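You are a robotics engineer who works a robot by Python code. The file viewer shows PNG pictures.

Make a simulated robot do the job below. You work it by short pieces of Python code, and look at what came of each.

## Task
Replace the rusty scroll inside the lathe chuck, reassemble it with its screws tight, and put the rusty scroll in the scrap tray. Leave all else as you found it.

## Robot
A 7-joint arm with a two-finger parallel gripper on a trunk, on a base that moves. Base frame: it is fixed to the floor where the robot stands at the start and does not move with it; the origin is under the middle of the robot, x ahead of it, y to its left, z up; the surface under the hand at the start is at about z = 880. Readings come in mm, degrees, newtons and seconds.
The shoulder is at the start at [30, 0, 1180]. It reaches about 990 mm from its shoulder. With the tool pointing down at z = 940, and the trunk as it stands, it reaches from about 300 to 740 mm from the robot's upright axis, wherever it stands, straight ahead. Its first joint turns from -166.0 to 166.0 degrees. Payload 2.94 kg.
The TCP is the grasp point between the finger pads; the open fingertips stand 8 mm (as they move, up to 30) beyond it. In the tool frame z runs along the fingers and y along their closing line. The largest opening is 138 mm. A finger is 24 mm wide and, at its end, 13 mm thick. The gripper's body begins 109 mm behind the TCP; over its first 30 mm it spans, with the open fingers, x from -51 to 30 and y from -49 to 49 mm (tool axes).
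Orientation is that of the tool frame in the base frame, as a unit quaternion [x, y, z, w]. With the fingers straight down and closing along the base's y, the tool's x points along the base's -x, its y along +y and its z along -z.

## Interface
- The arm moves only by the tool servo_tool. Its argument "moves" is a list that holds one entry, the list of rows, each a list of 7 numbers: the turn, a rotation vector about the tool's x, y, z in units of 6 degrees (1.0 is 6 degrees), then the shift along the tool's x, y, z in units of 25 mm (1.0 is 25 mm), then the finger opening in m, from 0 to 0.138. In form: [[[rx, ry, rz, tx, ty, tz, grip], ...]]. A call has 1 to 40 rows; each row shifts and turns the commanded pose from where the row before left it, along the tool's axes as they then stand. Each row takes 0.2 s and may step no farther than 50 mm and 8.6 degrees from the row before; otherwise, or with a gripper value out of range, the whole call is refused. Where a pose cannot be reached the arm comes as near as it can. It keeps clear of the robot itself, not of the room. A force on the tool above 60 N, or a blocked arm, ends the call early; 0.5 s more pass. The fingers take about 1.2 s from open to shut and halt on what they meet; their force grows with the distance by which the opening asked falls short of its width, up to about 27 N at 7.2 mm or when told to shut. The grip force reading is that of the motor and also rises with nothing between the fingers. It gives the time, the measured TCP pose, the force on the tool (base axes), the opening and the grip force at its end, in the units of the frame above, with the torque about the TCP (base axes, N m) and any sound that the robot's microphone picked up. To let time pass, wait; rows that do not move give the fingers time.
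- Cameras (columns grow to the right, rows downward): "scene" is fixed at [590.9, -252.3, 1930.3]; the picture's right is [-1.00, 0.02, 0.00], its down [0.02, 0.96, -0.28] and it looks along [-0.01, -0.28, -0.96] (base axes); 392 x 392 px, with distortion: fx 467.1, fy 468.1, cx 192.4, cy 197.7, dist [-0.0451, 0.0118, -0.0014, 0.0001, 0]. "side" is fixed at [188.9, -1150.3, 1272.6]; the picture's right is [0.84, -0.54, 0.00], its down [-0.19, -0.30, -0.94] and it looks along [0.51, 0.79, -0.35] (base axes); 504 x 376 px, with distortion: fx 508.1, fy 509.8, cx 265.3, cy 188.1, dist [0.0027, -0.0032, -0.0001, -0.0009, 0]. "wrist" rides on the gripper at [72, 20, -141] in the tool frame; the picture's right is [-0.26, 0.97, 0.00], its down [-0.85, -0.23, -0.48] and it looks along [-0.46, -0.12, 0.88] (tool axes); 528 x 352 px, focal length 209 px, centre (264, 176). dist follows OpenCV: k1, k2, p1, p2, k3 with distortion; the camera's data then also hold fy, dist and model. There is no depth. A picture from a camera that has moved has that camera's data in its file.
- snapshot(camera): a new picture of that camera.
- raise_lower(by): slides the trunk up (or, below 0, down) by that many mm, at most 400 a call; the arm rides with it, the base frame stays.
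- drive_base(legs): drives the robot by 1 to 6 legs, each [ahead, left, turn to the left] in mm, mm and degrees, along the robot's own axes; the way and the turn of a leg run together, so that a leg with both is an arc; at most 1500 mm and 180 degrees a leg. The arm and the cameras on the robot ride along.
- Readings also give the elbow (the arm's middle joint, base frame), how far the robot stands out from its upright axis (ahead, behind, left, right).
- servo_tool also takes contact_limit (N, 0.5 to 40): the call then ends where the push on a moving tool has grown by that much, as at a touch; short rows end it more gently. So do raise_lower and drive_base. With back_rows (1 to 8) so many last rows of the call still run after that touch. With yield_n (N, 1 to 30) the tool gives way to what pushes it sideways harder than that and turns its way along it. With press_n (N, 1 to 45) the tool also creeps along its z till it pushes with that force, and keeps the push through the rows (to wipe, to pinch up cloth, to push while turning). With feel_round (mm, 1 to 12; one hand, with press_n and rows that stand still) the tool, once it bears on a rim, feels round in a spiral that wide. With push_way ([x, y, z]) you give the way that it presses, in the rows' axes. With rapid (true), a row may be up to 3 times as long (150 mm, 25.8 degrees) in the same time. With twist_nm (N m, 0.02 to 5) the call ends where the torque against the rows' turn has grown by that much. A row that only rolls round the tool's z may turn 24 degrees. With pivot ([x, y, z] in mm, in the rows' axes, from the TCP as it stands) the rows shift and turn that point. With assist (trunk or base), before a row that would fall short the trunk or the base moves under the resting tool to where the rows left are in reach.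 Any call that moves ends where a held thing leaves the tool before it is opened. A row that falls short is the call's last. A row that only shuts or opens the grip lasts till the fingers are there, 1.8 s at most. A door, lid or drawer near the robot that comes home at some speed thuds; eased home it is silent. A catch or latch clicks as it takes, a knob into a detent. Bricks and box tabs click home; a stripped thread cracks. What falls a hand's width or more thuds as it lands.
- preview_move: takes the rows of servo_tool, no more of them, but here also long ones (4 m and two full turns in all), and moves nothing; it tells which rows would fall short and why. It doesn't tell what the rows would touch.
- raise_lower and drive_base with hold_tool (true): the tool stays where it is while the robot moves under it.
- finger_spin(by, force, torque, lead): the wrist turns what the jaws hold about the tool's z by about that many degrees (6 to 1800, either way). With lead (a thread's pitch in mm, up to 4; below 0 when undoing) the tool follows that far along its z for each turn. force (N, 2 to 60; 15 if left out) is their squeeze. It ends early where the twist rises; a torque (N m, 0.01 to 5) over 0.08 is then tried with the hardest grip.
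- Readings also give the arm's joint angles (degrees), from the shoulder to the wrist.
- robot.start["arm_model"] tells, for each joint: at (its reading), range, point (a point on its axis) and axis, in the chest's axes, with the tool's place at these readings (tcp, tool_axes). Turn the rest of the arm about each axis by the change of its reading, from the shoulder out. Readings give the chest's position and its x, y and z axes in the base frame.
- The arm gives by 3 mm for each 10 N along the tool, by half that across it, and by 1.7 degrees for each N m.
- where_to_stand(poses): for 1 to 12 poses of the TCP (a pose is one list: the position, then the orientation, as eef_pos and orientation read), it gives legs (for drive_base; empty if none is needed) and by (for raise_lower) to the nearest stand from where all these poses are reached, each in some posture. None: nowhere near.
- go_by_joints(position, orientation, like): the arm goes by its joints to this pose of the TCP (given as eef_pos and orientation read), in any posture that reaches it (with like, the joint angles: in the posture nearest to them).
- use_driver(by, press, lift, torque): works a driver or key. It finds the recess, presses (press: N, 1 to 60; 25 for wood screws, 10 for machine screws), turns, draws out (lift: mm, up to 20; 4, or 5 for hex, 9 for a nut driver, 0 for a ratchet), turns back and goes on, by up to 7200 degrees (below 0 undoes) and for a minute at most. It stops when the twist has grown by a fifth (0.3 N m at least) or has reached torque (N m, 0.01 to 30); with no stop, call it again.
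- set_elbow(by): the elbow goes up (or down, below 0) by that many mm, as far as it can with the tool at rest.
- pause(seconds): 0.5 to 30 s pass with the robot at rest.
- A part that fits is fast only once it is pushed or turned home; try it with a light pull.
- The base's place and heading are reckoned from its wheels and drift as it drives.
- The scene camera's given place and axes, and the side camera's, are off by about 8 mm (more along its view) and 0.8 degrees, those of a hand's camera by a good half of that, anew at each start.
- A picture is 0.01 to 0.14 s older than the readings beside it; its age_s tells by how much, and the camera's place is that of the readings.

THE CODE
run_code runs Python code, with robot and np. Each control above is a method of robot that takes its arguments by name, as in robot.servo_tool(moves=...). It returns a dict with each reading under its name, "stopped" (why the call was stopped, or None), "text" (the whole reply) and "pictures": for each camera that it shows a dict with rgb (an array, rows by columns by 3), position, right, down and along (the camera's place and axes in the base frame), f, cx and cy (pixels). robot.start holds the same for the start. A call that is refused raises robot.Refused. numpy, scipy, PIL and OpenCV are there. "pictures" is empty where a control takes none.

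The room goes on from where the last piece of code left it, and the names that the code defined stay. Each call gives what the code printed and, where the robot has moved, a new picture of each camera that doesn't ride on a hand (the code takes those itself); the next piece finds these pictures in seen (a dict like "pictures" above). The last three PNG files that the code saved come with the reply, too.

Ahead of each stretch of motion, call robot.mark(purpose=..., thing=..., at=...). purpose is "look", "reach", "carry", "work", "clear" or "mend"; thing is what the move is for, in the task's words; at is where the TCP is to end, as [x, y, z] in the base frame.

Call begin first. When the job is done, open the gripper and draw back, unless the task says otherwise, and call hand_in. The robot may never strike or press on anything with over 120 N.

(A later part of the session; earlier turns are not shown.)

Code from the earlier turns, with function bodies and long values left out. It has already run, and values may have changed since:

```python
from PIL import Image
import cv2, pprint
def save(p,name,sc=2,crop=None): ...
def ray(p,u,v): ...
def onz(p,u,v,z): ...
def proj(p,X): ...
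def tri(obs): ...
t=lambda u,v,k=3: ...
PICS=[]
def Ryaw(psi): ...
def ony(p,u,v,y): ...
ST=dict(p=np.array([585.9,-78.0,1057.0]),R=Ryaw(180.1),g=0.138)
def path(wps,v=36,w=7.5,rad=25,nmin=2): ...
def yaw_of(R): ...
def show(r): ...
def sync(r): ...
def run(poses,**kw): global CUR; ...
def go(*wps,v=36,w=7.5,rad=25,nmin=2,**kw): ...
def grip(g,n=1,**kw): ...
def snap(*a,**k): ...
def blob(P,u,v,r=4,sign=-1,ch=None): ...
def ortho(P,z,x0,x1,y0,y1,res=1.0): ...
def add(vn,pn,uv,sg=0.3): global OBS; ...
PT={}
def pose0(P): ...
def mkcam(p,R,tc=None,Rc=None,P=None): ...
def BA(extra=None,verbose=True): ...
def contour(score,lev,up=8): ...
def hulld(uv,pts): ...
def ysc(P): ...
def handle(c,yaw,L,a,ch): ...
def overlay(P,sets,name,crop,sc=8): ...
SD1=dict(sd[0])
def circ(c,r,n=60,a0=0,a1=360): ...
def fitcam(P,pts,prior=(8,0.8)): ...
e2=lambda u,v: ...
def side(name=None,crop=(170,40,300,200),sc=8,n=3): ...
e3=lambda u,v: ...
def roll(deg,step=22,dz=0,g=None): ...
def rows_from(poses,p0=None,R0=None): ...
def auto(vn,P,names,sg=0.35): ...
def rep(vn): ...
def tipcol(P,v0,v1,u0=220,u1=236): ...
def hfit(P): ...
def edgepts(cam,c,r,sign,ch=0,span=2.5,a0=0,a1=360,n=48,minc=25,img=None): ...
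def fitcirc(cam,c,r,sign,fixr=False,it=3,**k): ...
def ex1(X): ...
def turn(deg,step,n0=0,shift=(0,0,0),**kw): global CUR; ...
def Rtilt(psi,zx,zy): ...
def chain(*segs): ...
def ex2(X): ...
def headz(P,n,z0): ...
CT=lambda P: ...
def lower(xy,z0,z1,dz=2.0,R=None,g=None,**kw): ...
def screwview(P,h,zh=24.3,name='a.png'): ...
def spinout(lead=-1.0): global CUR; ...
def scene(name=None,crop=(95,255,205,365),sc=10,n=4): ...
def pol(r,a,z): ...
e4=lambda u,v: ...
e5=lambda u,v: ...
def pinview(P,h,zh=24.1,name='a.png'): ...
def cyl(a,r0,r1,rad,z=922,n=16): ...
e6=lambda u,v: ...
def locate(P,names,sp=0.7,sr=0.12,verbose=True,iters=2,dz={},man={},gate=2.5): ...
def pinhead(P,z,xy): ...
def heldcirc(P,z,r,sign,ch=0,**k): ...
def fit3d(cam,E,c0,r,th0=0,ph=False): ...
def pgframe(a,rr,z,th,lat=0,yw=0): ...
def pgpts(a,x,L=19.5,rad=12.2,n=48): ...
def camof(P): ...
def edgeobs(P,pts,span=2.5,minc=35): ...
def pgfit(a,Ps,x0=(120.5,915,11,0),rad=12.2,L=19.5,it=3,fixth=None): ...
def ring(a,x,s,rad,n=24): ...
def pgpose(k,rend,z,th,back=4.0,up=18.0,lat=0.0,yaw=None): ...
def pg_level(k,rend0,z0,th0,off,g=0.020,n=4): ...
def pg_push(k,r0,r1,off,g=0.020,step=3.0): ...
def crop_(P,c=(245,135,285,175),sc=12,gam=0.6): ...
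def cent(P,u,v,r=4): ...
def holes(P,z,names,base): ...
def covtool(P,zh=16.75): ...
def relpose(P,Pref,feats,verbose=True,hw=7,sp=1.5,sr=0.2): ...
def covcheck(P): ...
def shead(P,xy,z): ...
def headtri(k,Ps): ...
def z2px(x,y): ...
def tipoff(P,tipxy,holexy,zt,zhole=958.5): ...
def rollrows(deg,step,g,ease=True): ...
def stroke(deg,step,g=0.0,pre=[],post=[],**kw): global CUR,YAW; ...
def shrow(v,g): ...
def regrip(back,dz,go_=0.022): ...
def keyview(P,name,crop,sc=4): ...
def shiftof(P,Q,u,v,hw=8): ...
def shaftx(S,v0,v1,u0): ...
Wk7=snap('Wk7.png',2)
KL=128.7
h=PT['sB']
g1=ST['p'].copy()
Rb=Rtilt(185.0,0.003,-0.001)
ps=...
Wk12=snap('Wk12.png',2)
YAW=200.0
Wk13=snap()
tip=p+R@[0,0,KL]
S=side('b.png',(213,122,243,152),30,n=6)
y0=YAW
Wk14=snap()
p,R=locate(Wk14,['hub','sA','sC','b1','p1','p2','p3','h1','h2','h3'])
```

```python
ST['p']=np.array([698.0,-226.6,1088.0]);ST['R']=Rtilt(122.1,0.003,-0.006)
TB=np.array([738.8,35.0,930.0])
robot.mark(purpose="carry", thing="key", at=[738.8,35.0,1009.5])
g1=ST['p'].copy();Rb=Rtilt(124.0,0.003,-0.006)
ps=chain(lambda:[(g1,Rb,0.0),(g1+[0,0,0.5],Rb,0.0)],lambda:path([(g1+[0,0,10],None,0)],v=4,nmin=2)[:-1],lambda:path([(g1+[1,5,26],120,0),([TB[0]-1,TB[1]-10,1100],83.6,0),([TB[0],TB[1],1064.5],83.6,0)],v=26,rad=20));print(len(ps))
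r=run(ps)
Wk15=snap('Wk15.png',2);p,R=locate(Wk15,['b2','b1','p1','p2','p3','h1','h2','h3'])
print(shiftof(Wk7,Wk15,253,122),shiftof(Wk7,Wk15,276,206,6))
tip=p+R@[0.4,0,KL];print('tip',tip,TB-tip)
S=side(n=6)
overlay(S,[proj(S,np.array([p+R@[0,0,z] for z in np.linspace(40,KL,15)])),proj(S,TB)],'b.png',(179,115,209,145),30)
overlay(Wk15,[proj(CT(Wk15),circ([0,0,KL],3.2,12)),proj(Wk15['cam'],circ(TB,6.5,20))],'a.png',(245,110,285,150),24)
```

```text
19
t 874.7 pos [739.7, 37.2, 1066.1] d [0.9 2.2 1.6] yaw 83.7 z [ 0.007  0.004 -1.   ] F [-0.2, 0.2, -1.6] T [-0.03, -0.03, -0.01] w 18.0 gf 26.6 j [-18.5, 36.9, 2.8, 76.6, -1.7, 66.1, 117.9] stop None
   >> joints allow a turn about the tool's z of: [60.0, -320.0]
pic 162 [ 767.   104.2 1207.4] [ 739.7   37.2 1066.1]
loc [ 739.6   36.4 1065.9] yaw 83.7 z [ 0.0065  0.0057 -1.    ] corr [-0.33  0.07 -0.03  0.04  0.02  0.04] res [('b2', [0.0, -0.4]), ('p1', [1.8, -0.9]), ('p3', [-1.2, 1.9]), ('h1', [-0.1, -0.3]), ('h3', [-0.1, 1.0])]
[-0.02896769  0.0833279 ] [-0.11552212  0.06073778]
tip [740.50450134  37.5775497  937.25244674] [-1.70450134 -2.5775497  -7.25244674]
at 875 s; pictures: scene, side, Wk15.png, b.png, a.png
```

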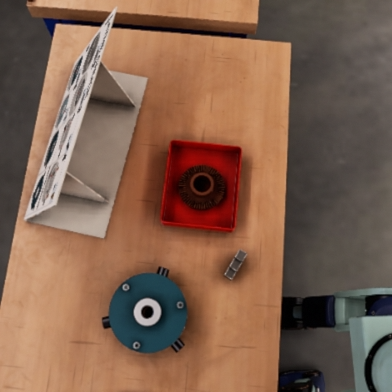

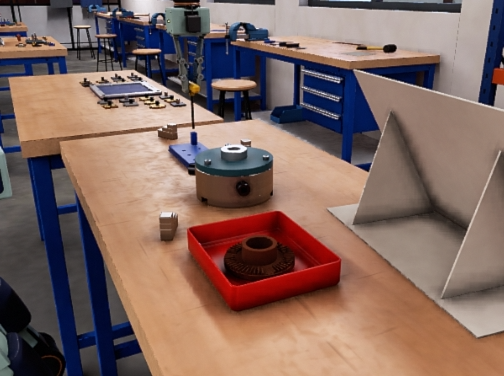

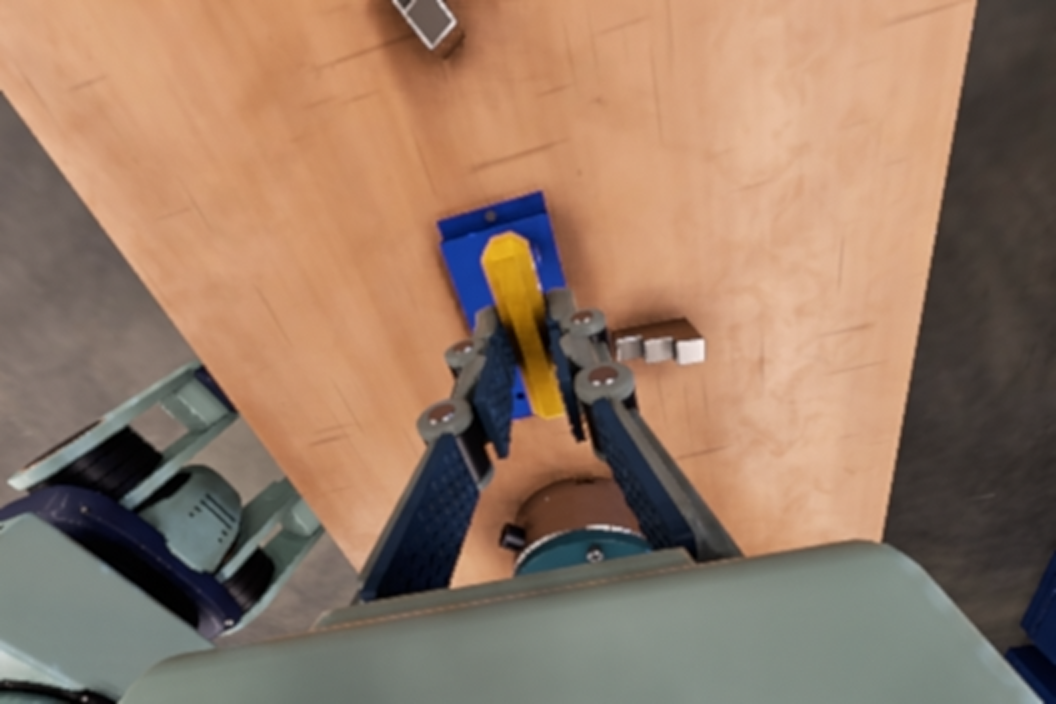

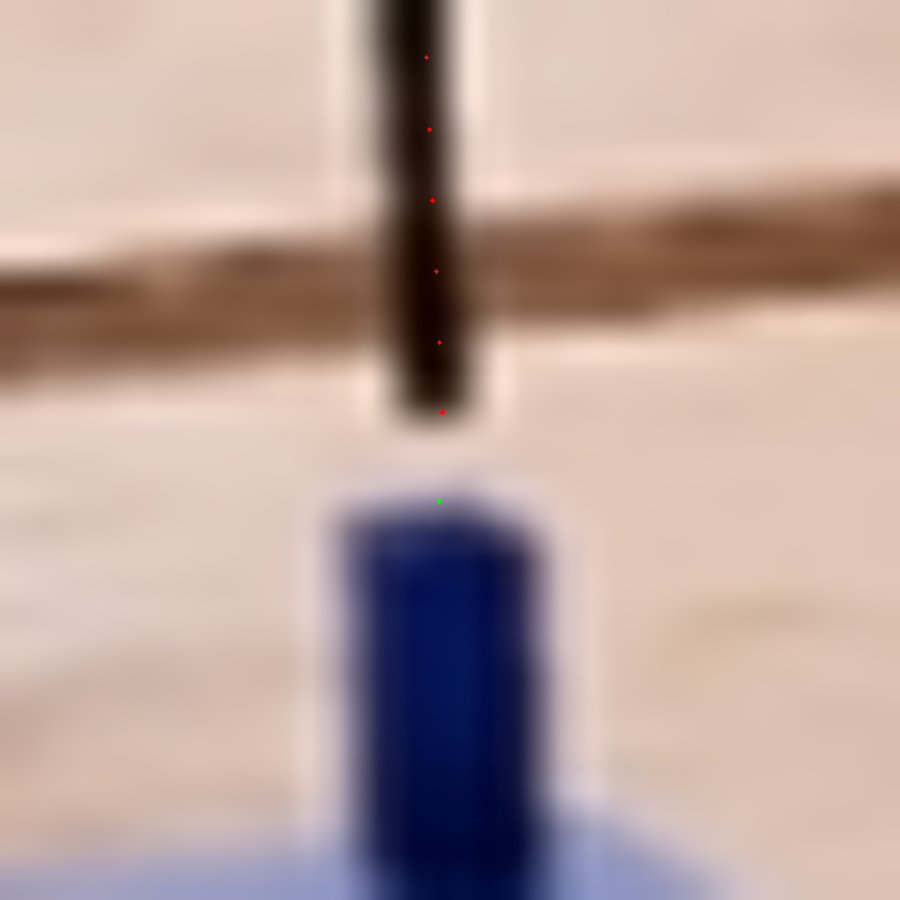

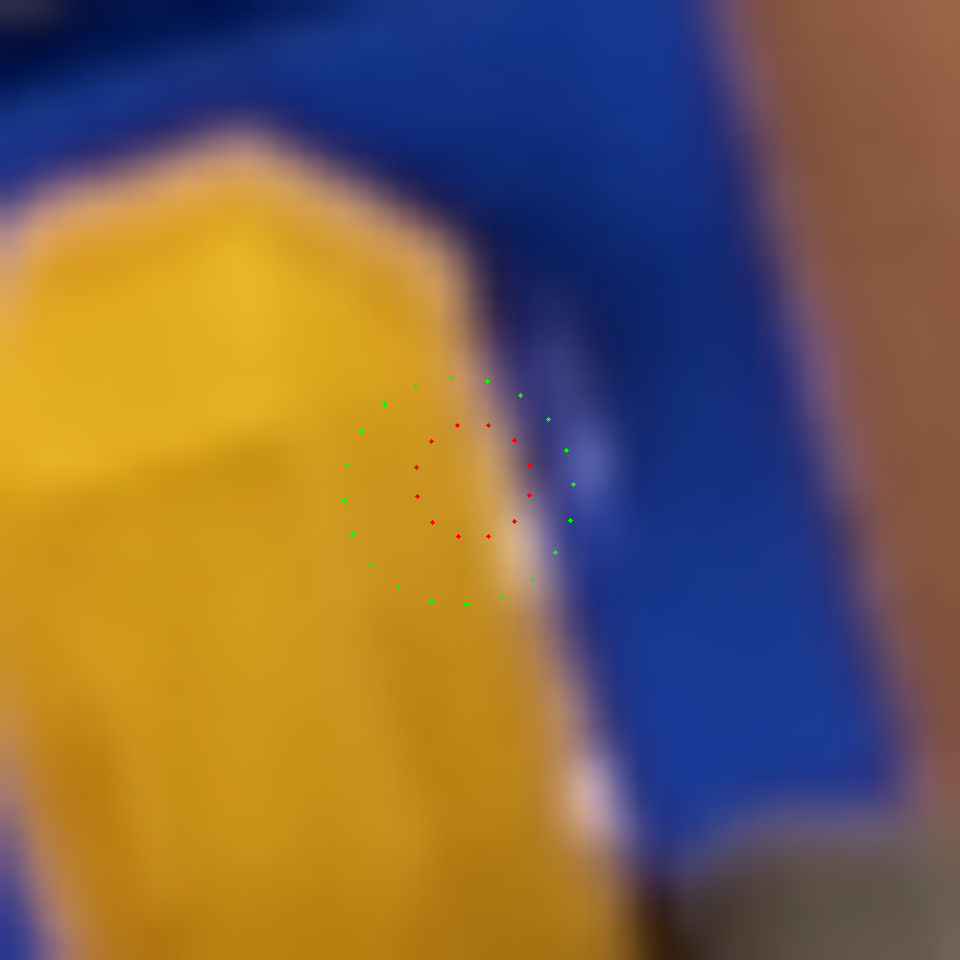

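```python
ST['R']=Rtilt(83.7,0.0055,0.004);ST['p']=ST['p']+np.array([0.6,1.2,1.2])
t1=np.array([TB[0],TB[1]-0.3,1061.5])
r=run([(t1+[0,0,2],Ryaw(83.6),0.0),(t1,Ryaw(83.6),0.0)])
Wk16=snap();p,R=locate(Wk16,['b2','h1','sB'])
tip=p+R@[0.4,0,KL];print('tip',tip,TB-tip)
S=side(n=6)
overlay(S,[proj(S,np.array([p+R@[0,0,z] for z in np.linspace(40,KL,15)])),proj(S,TB)],'b.png',(179,115,209,145),30)
```

```text
t 875.4 pos [739.5, 33.1, 1060.6] d [ 0.7 -1.6 -0.9] yaw 83.2 z [-0.    -0.006 -1.   ] F [1.0, 0.9, -0.4] T [-0.04, 0.0, -0.01] w 18.0 gf 27.0 j [-18.5, 37.5, 2.5, 76.4, -1.9, 66.4, 118.2] stop None
   >> joints allow a turn about the tool's z of: [80.0, -320.0]
pic 163 [ 767.7  102.8 1200.2] [ 739.5   33.1 1060.6]
loc [ 739.1   33.3 1060.4] yaw 83.2 z [-0.0022 -0.0045 -1.    ] corr [-0.21  0.19  0.32 -0.01  0.05  0.03] res [('b2', [-0.0, -0.1]), ('h1', [-0.5, 0.2]), ('sB', [0.4, 0.0])]
tip [738.8296709   33.10199935 931.68910539] [-0.0296709   1.89800065 -1.68910539]
at 875 s; pictures: scene, side, b.png
```

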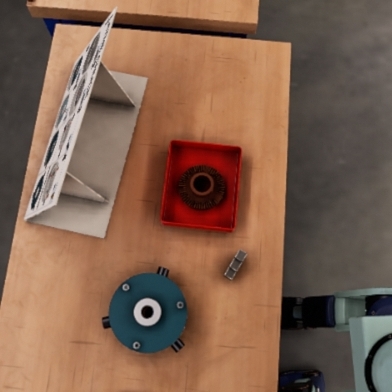

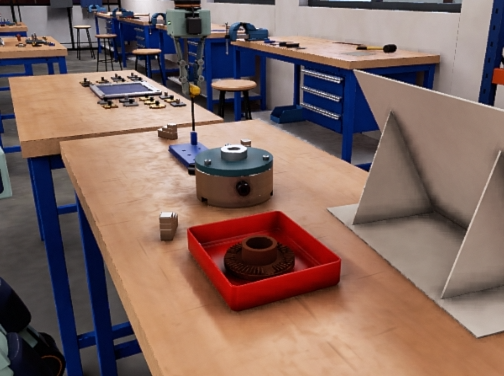

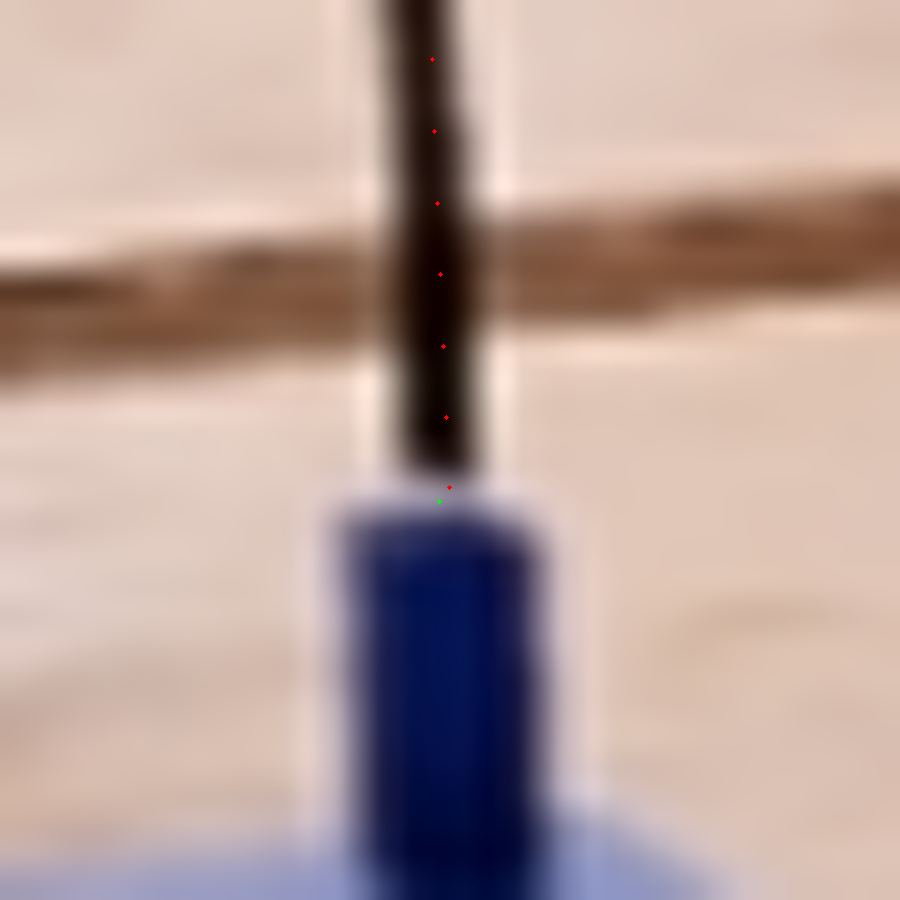

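```python
xy=ST['p'][:2]+[0.1,0.9];z0=ST['p'][2]
zs=[z0-0.3,z0-1.8,z0-4,z0-7]+list(np.arange(z0-11,1014,-4.5))+[1012.5,1011,1009.5,1008]
r=run([(np.array([*xy,z]),Ryaw(83.8),0.0) for z in zs],contact_limit=5)
Wk17=snap('Wk17.png',2);p,R=locate(Wk17,['b2','h1'])
S=side('b.png',(170,85,220,170),12,n=6)
```

```text
t 879.0 pos [739.3, 34.6, 1010.6] d [ 0.4 -1.   2.6] yaw 83.7 z [-0.001 -0.001 -1.   ] F [-0.5, 0.7, 4.7] T [0.01, 0.03, -0.04] w 18.0 gf 26.8 j [-17.4, 40.9, 4.2, 79.6, -3.2, 59.8, 118.8] stop None
   >> joints allow a turn about the tool's z of: [90.0, -320.0]
pic 164 [ 766.8  103.7 1150.4] [ 739.3   34.6 1010.6]
loc [ 739.    33.9 1009.6] yaw 83.6 z [-0.0019 -0.0012 -1.    ] corr [ 0.04 -0.44 -0.53  0.01 -0.02 -0.05] res [('b2', [0.4, 0.4]), ('h1', [-0.4, -0.5])]
at 879 s; pictures: scene, side, Wk17.png, b.png
```

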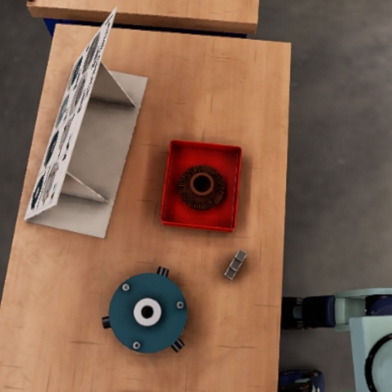

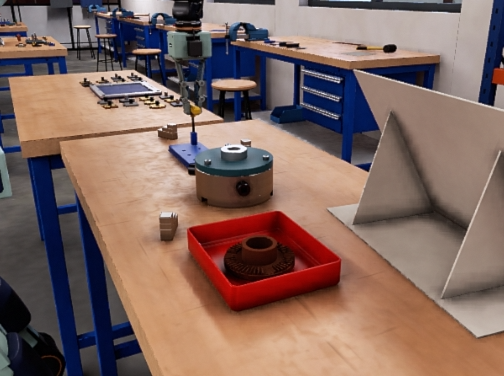

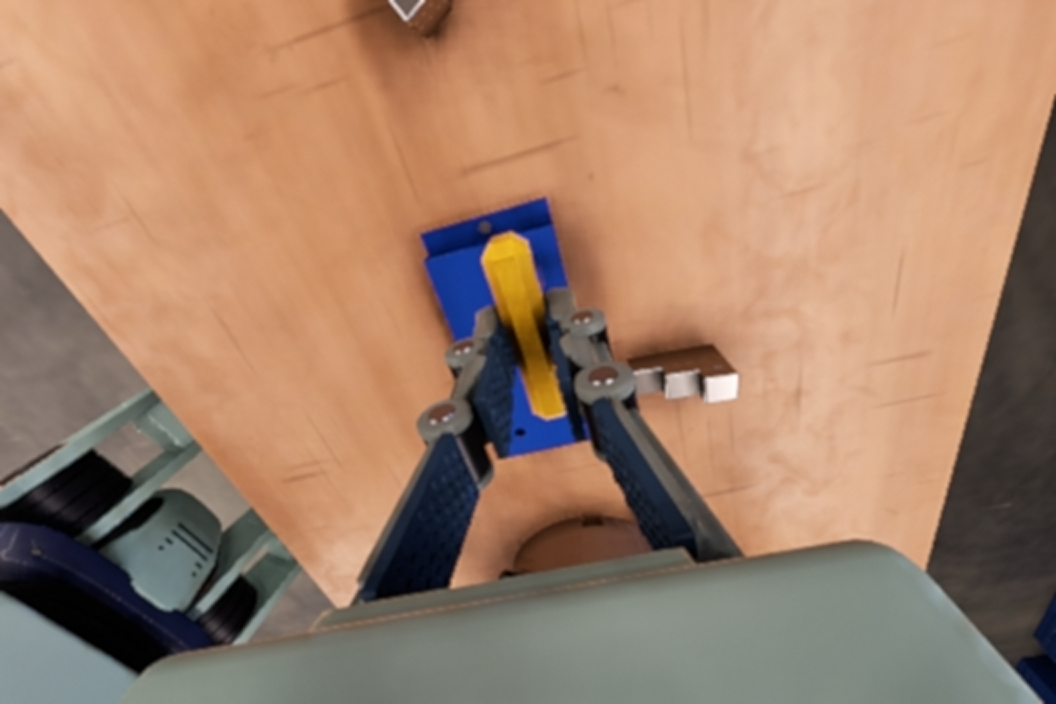

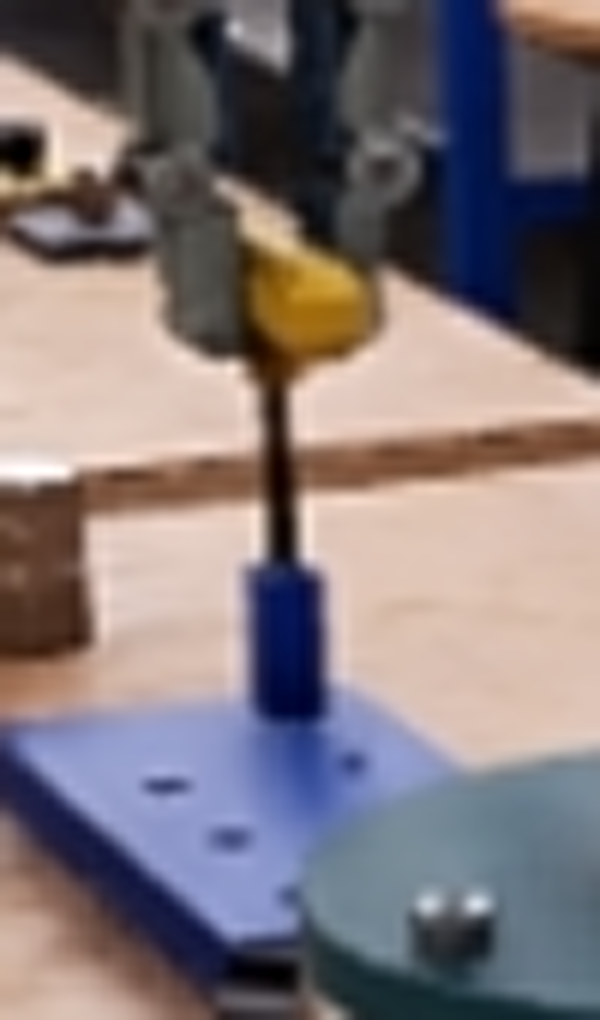

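```python
robot.mark(purpose="clear", thing="key", at=[620.0,0.0,1130.0])
q0=ST['p'].copy()
r=run([(q0+[0,0,1.2],Ryaw(83.8),0.026),(q0+[0,0,2],Ryaw(83.8),0.036),(q0+[0,0,4],Ryaw(83.8),0.042)])
r=go((q0+[0,0,75],83.8,55),([620,0,1130],83.8,100),v=28,rad=30)
S=side(n=8);Q=scene(n=8)
Wend=snap('Wend.png',2)
Image.fromarray(np.vstack([crop_(P,(140,90,300,215),7,1) for P in (SD1,S)])).save('b.png')
Q0=robot.start['pictures']['scene']
Image.fromarray(np.hstack([cv2.resize(P['rgb'],None,fx=2,fy=2,interpolation=cv2.INTER_CUBIC) for P in (Q0,Q)])).save('c.png')
```

```text
t 880.1 pos [739.3, 33.6, 1010.6] d [ 0.4 -2.  -1.4] yaw 83.7 z [-0.001 -0.001 -1.   ] F [0.4, -0.5, 0.5] T [0.0, 0.0, -0.02] w 41.7 gf 0.0 j [-17.4, 40.7, 4.2, 79.6, -3.2, 60.0, 118.7] stop None
   >> joints allow a turn about the tool's z of: [90.0, -320.0]
t 882.4 pos [621.4, 0.7, 1128.8] d [ 1.4  0.7 -1.2] yaw 83.7 z [-0.007  0.002 -1.   ] F [-1.3, 0.2, -0.2] T [-0.01, 0.0, 0.01] w 100.3 gf 0.2 j [-17.7, 15.1, 4.0, 99.8, -1.0, 65.5, 118.5] stop None
   >> joints allow a turn about the tool's z of: [60.0, -340.0]
pic 165 [ 650.5   69.9 1269.8] [6.2140e+02 7.0000e-01 1.1288e+03]
at 882 s; pictures: scene, side, Wend.png, b.png, c.png
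```

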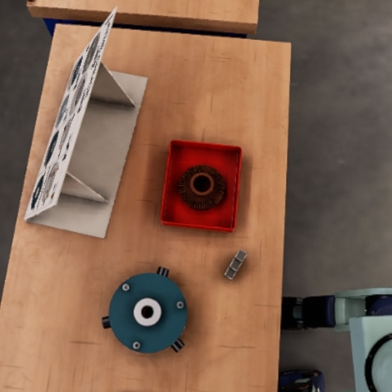

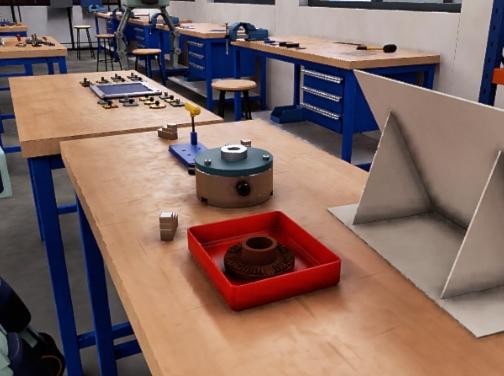

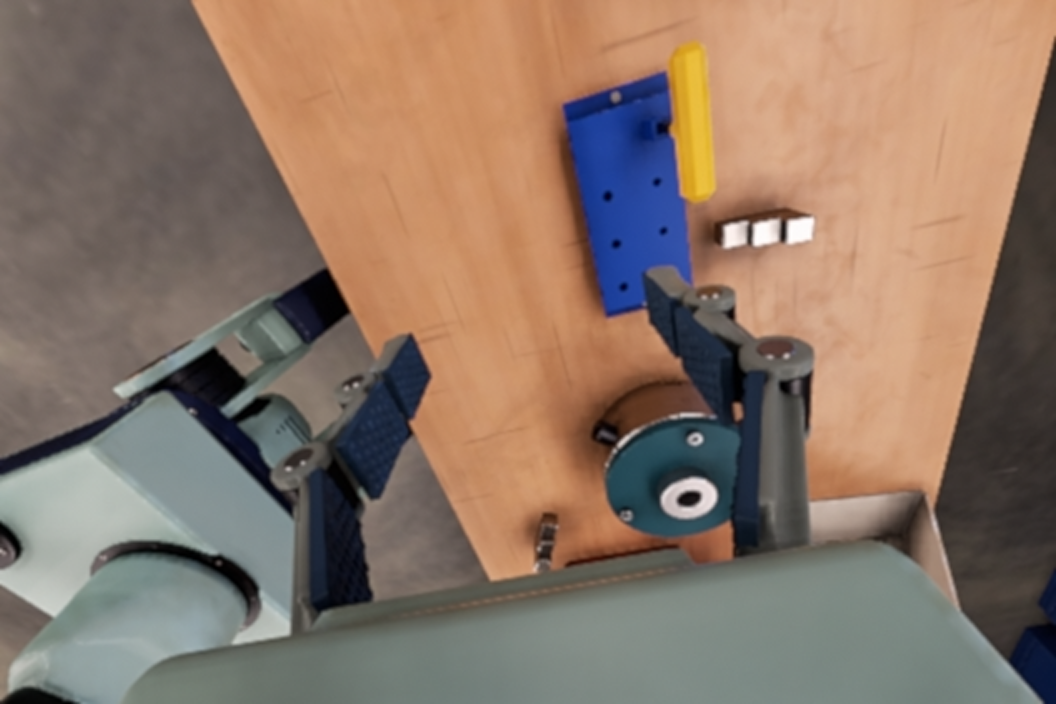

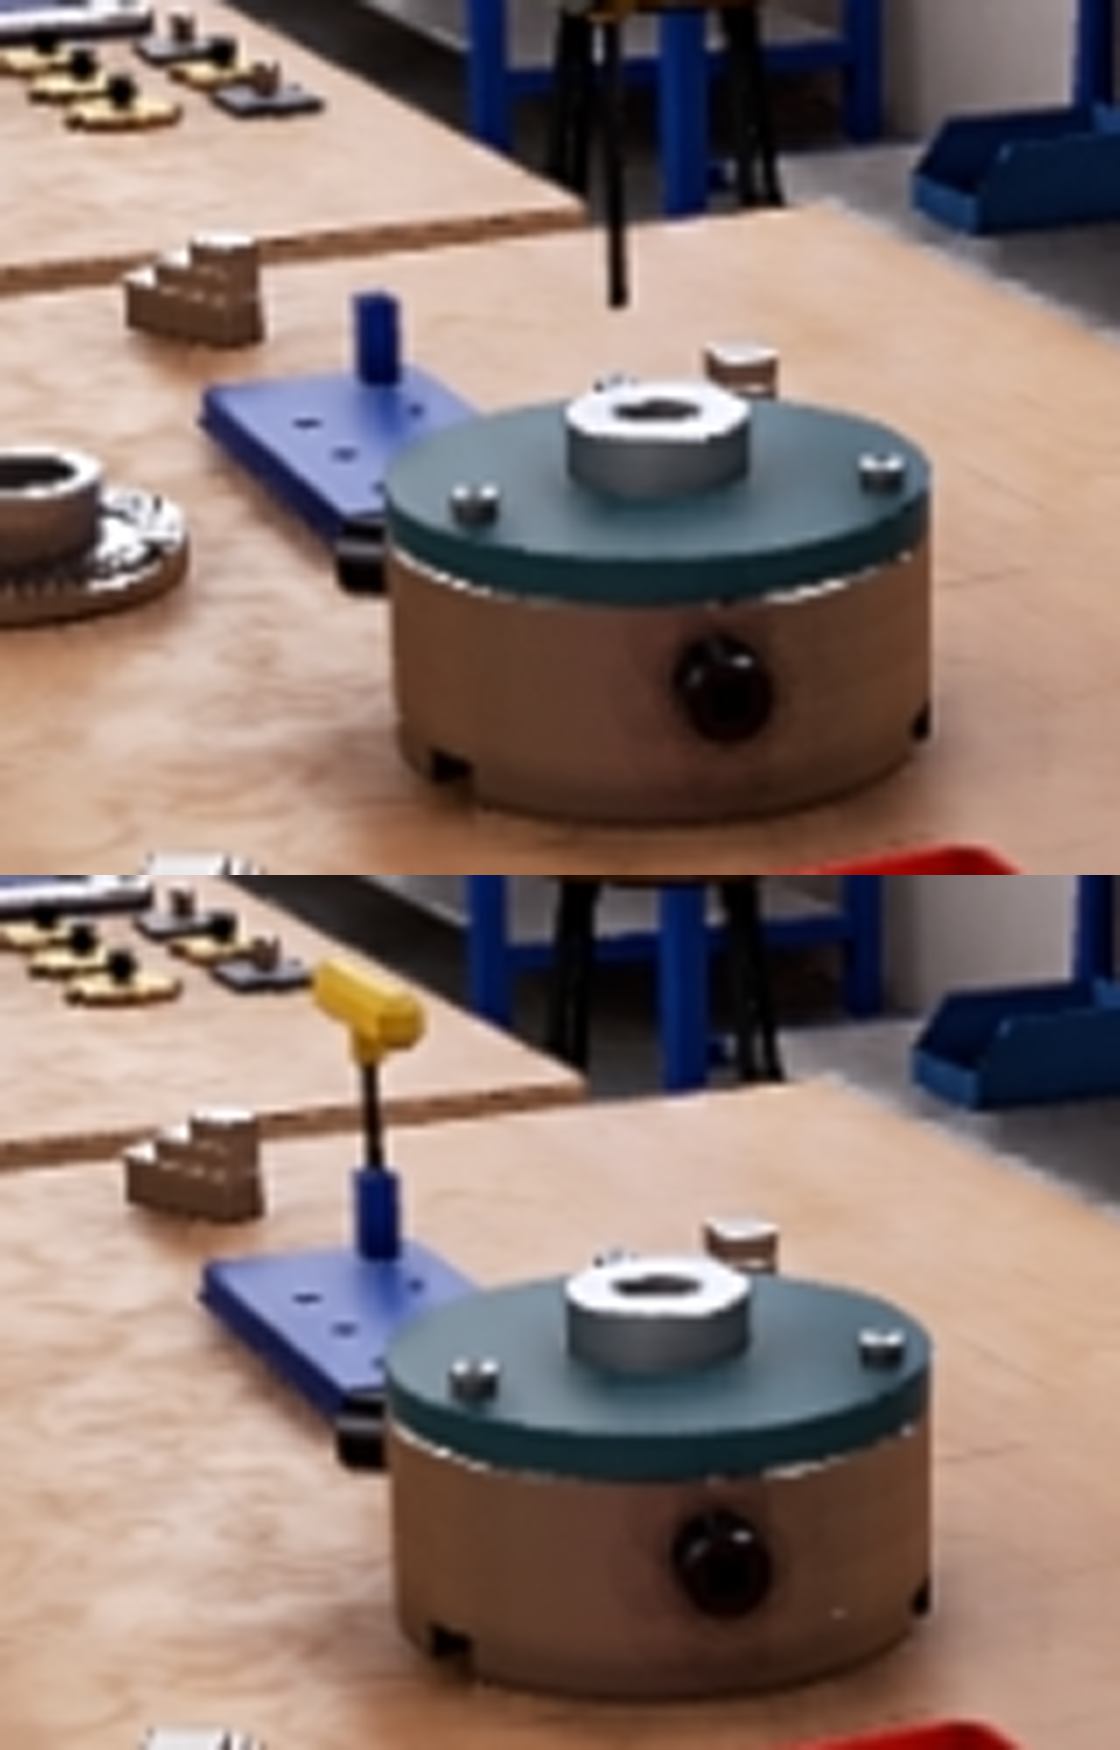

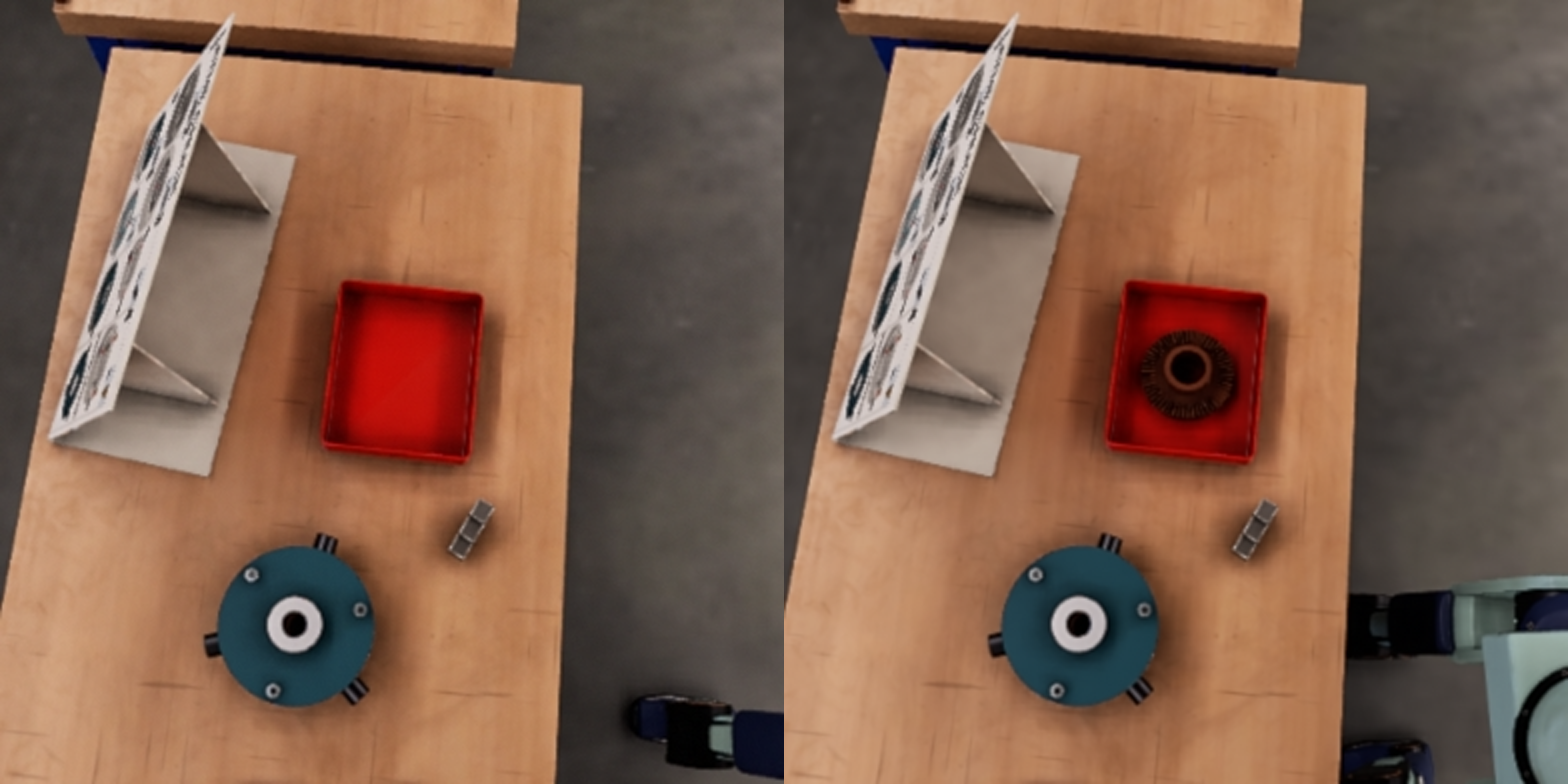

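Request:
hand_in()

```text
Handed in.
```

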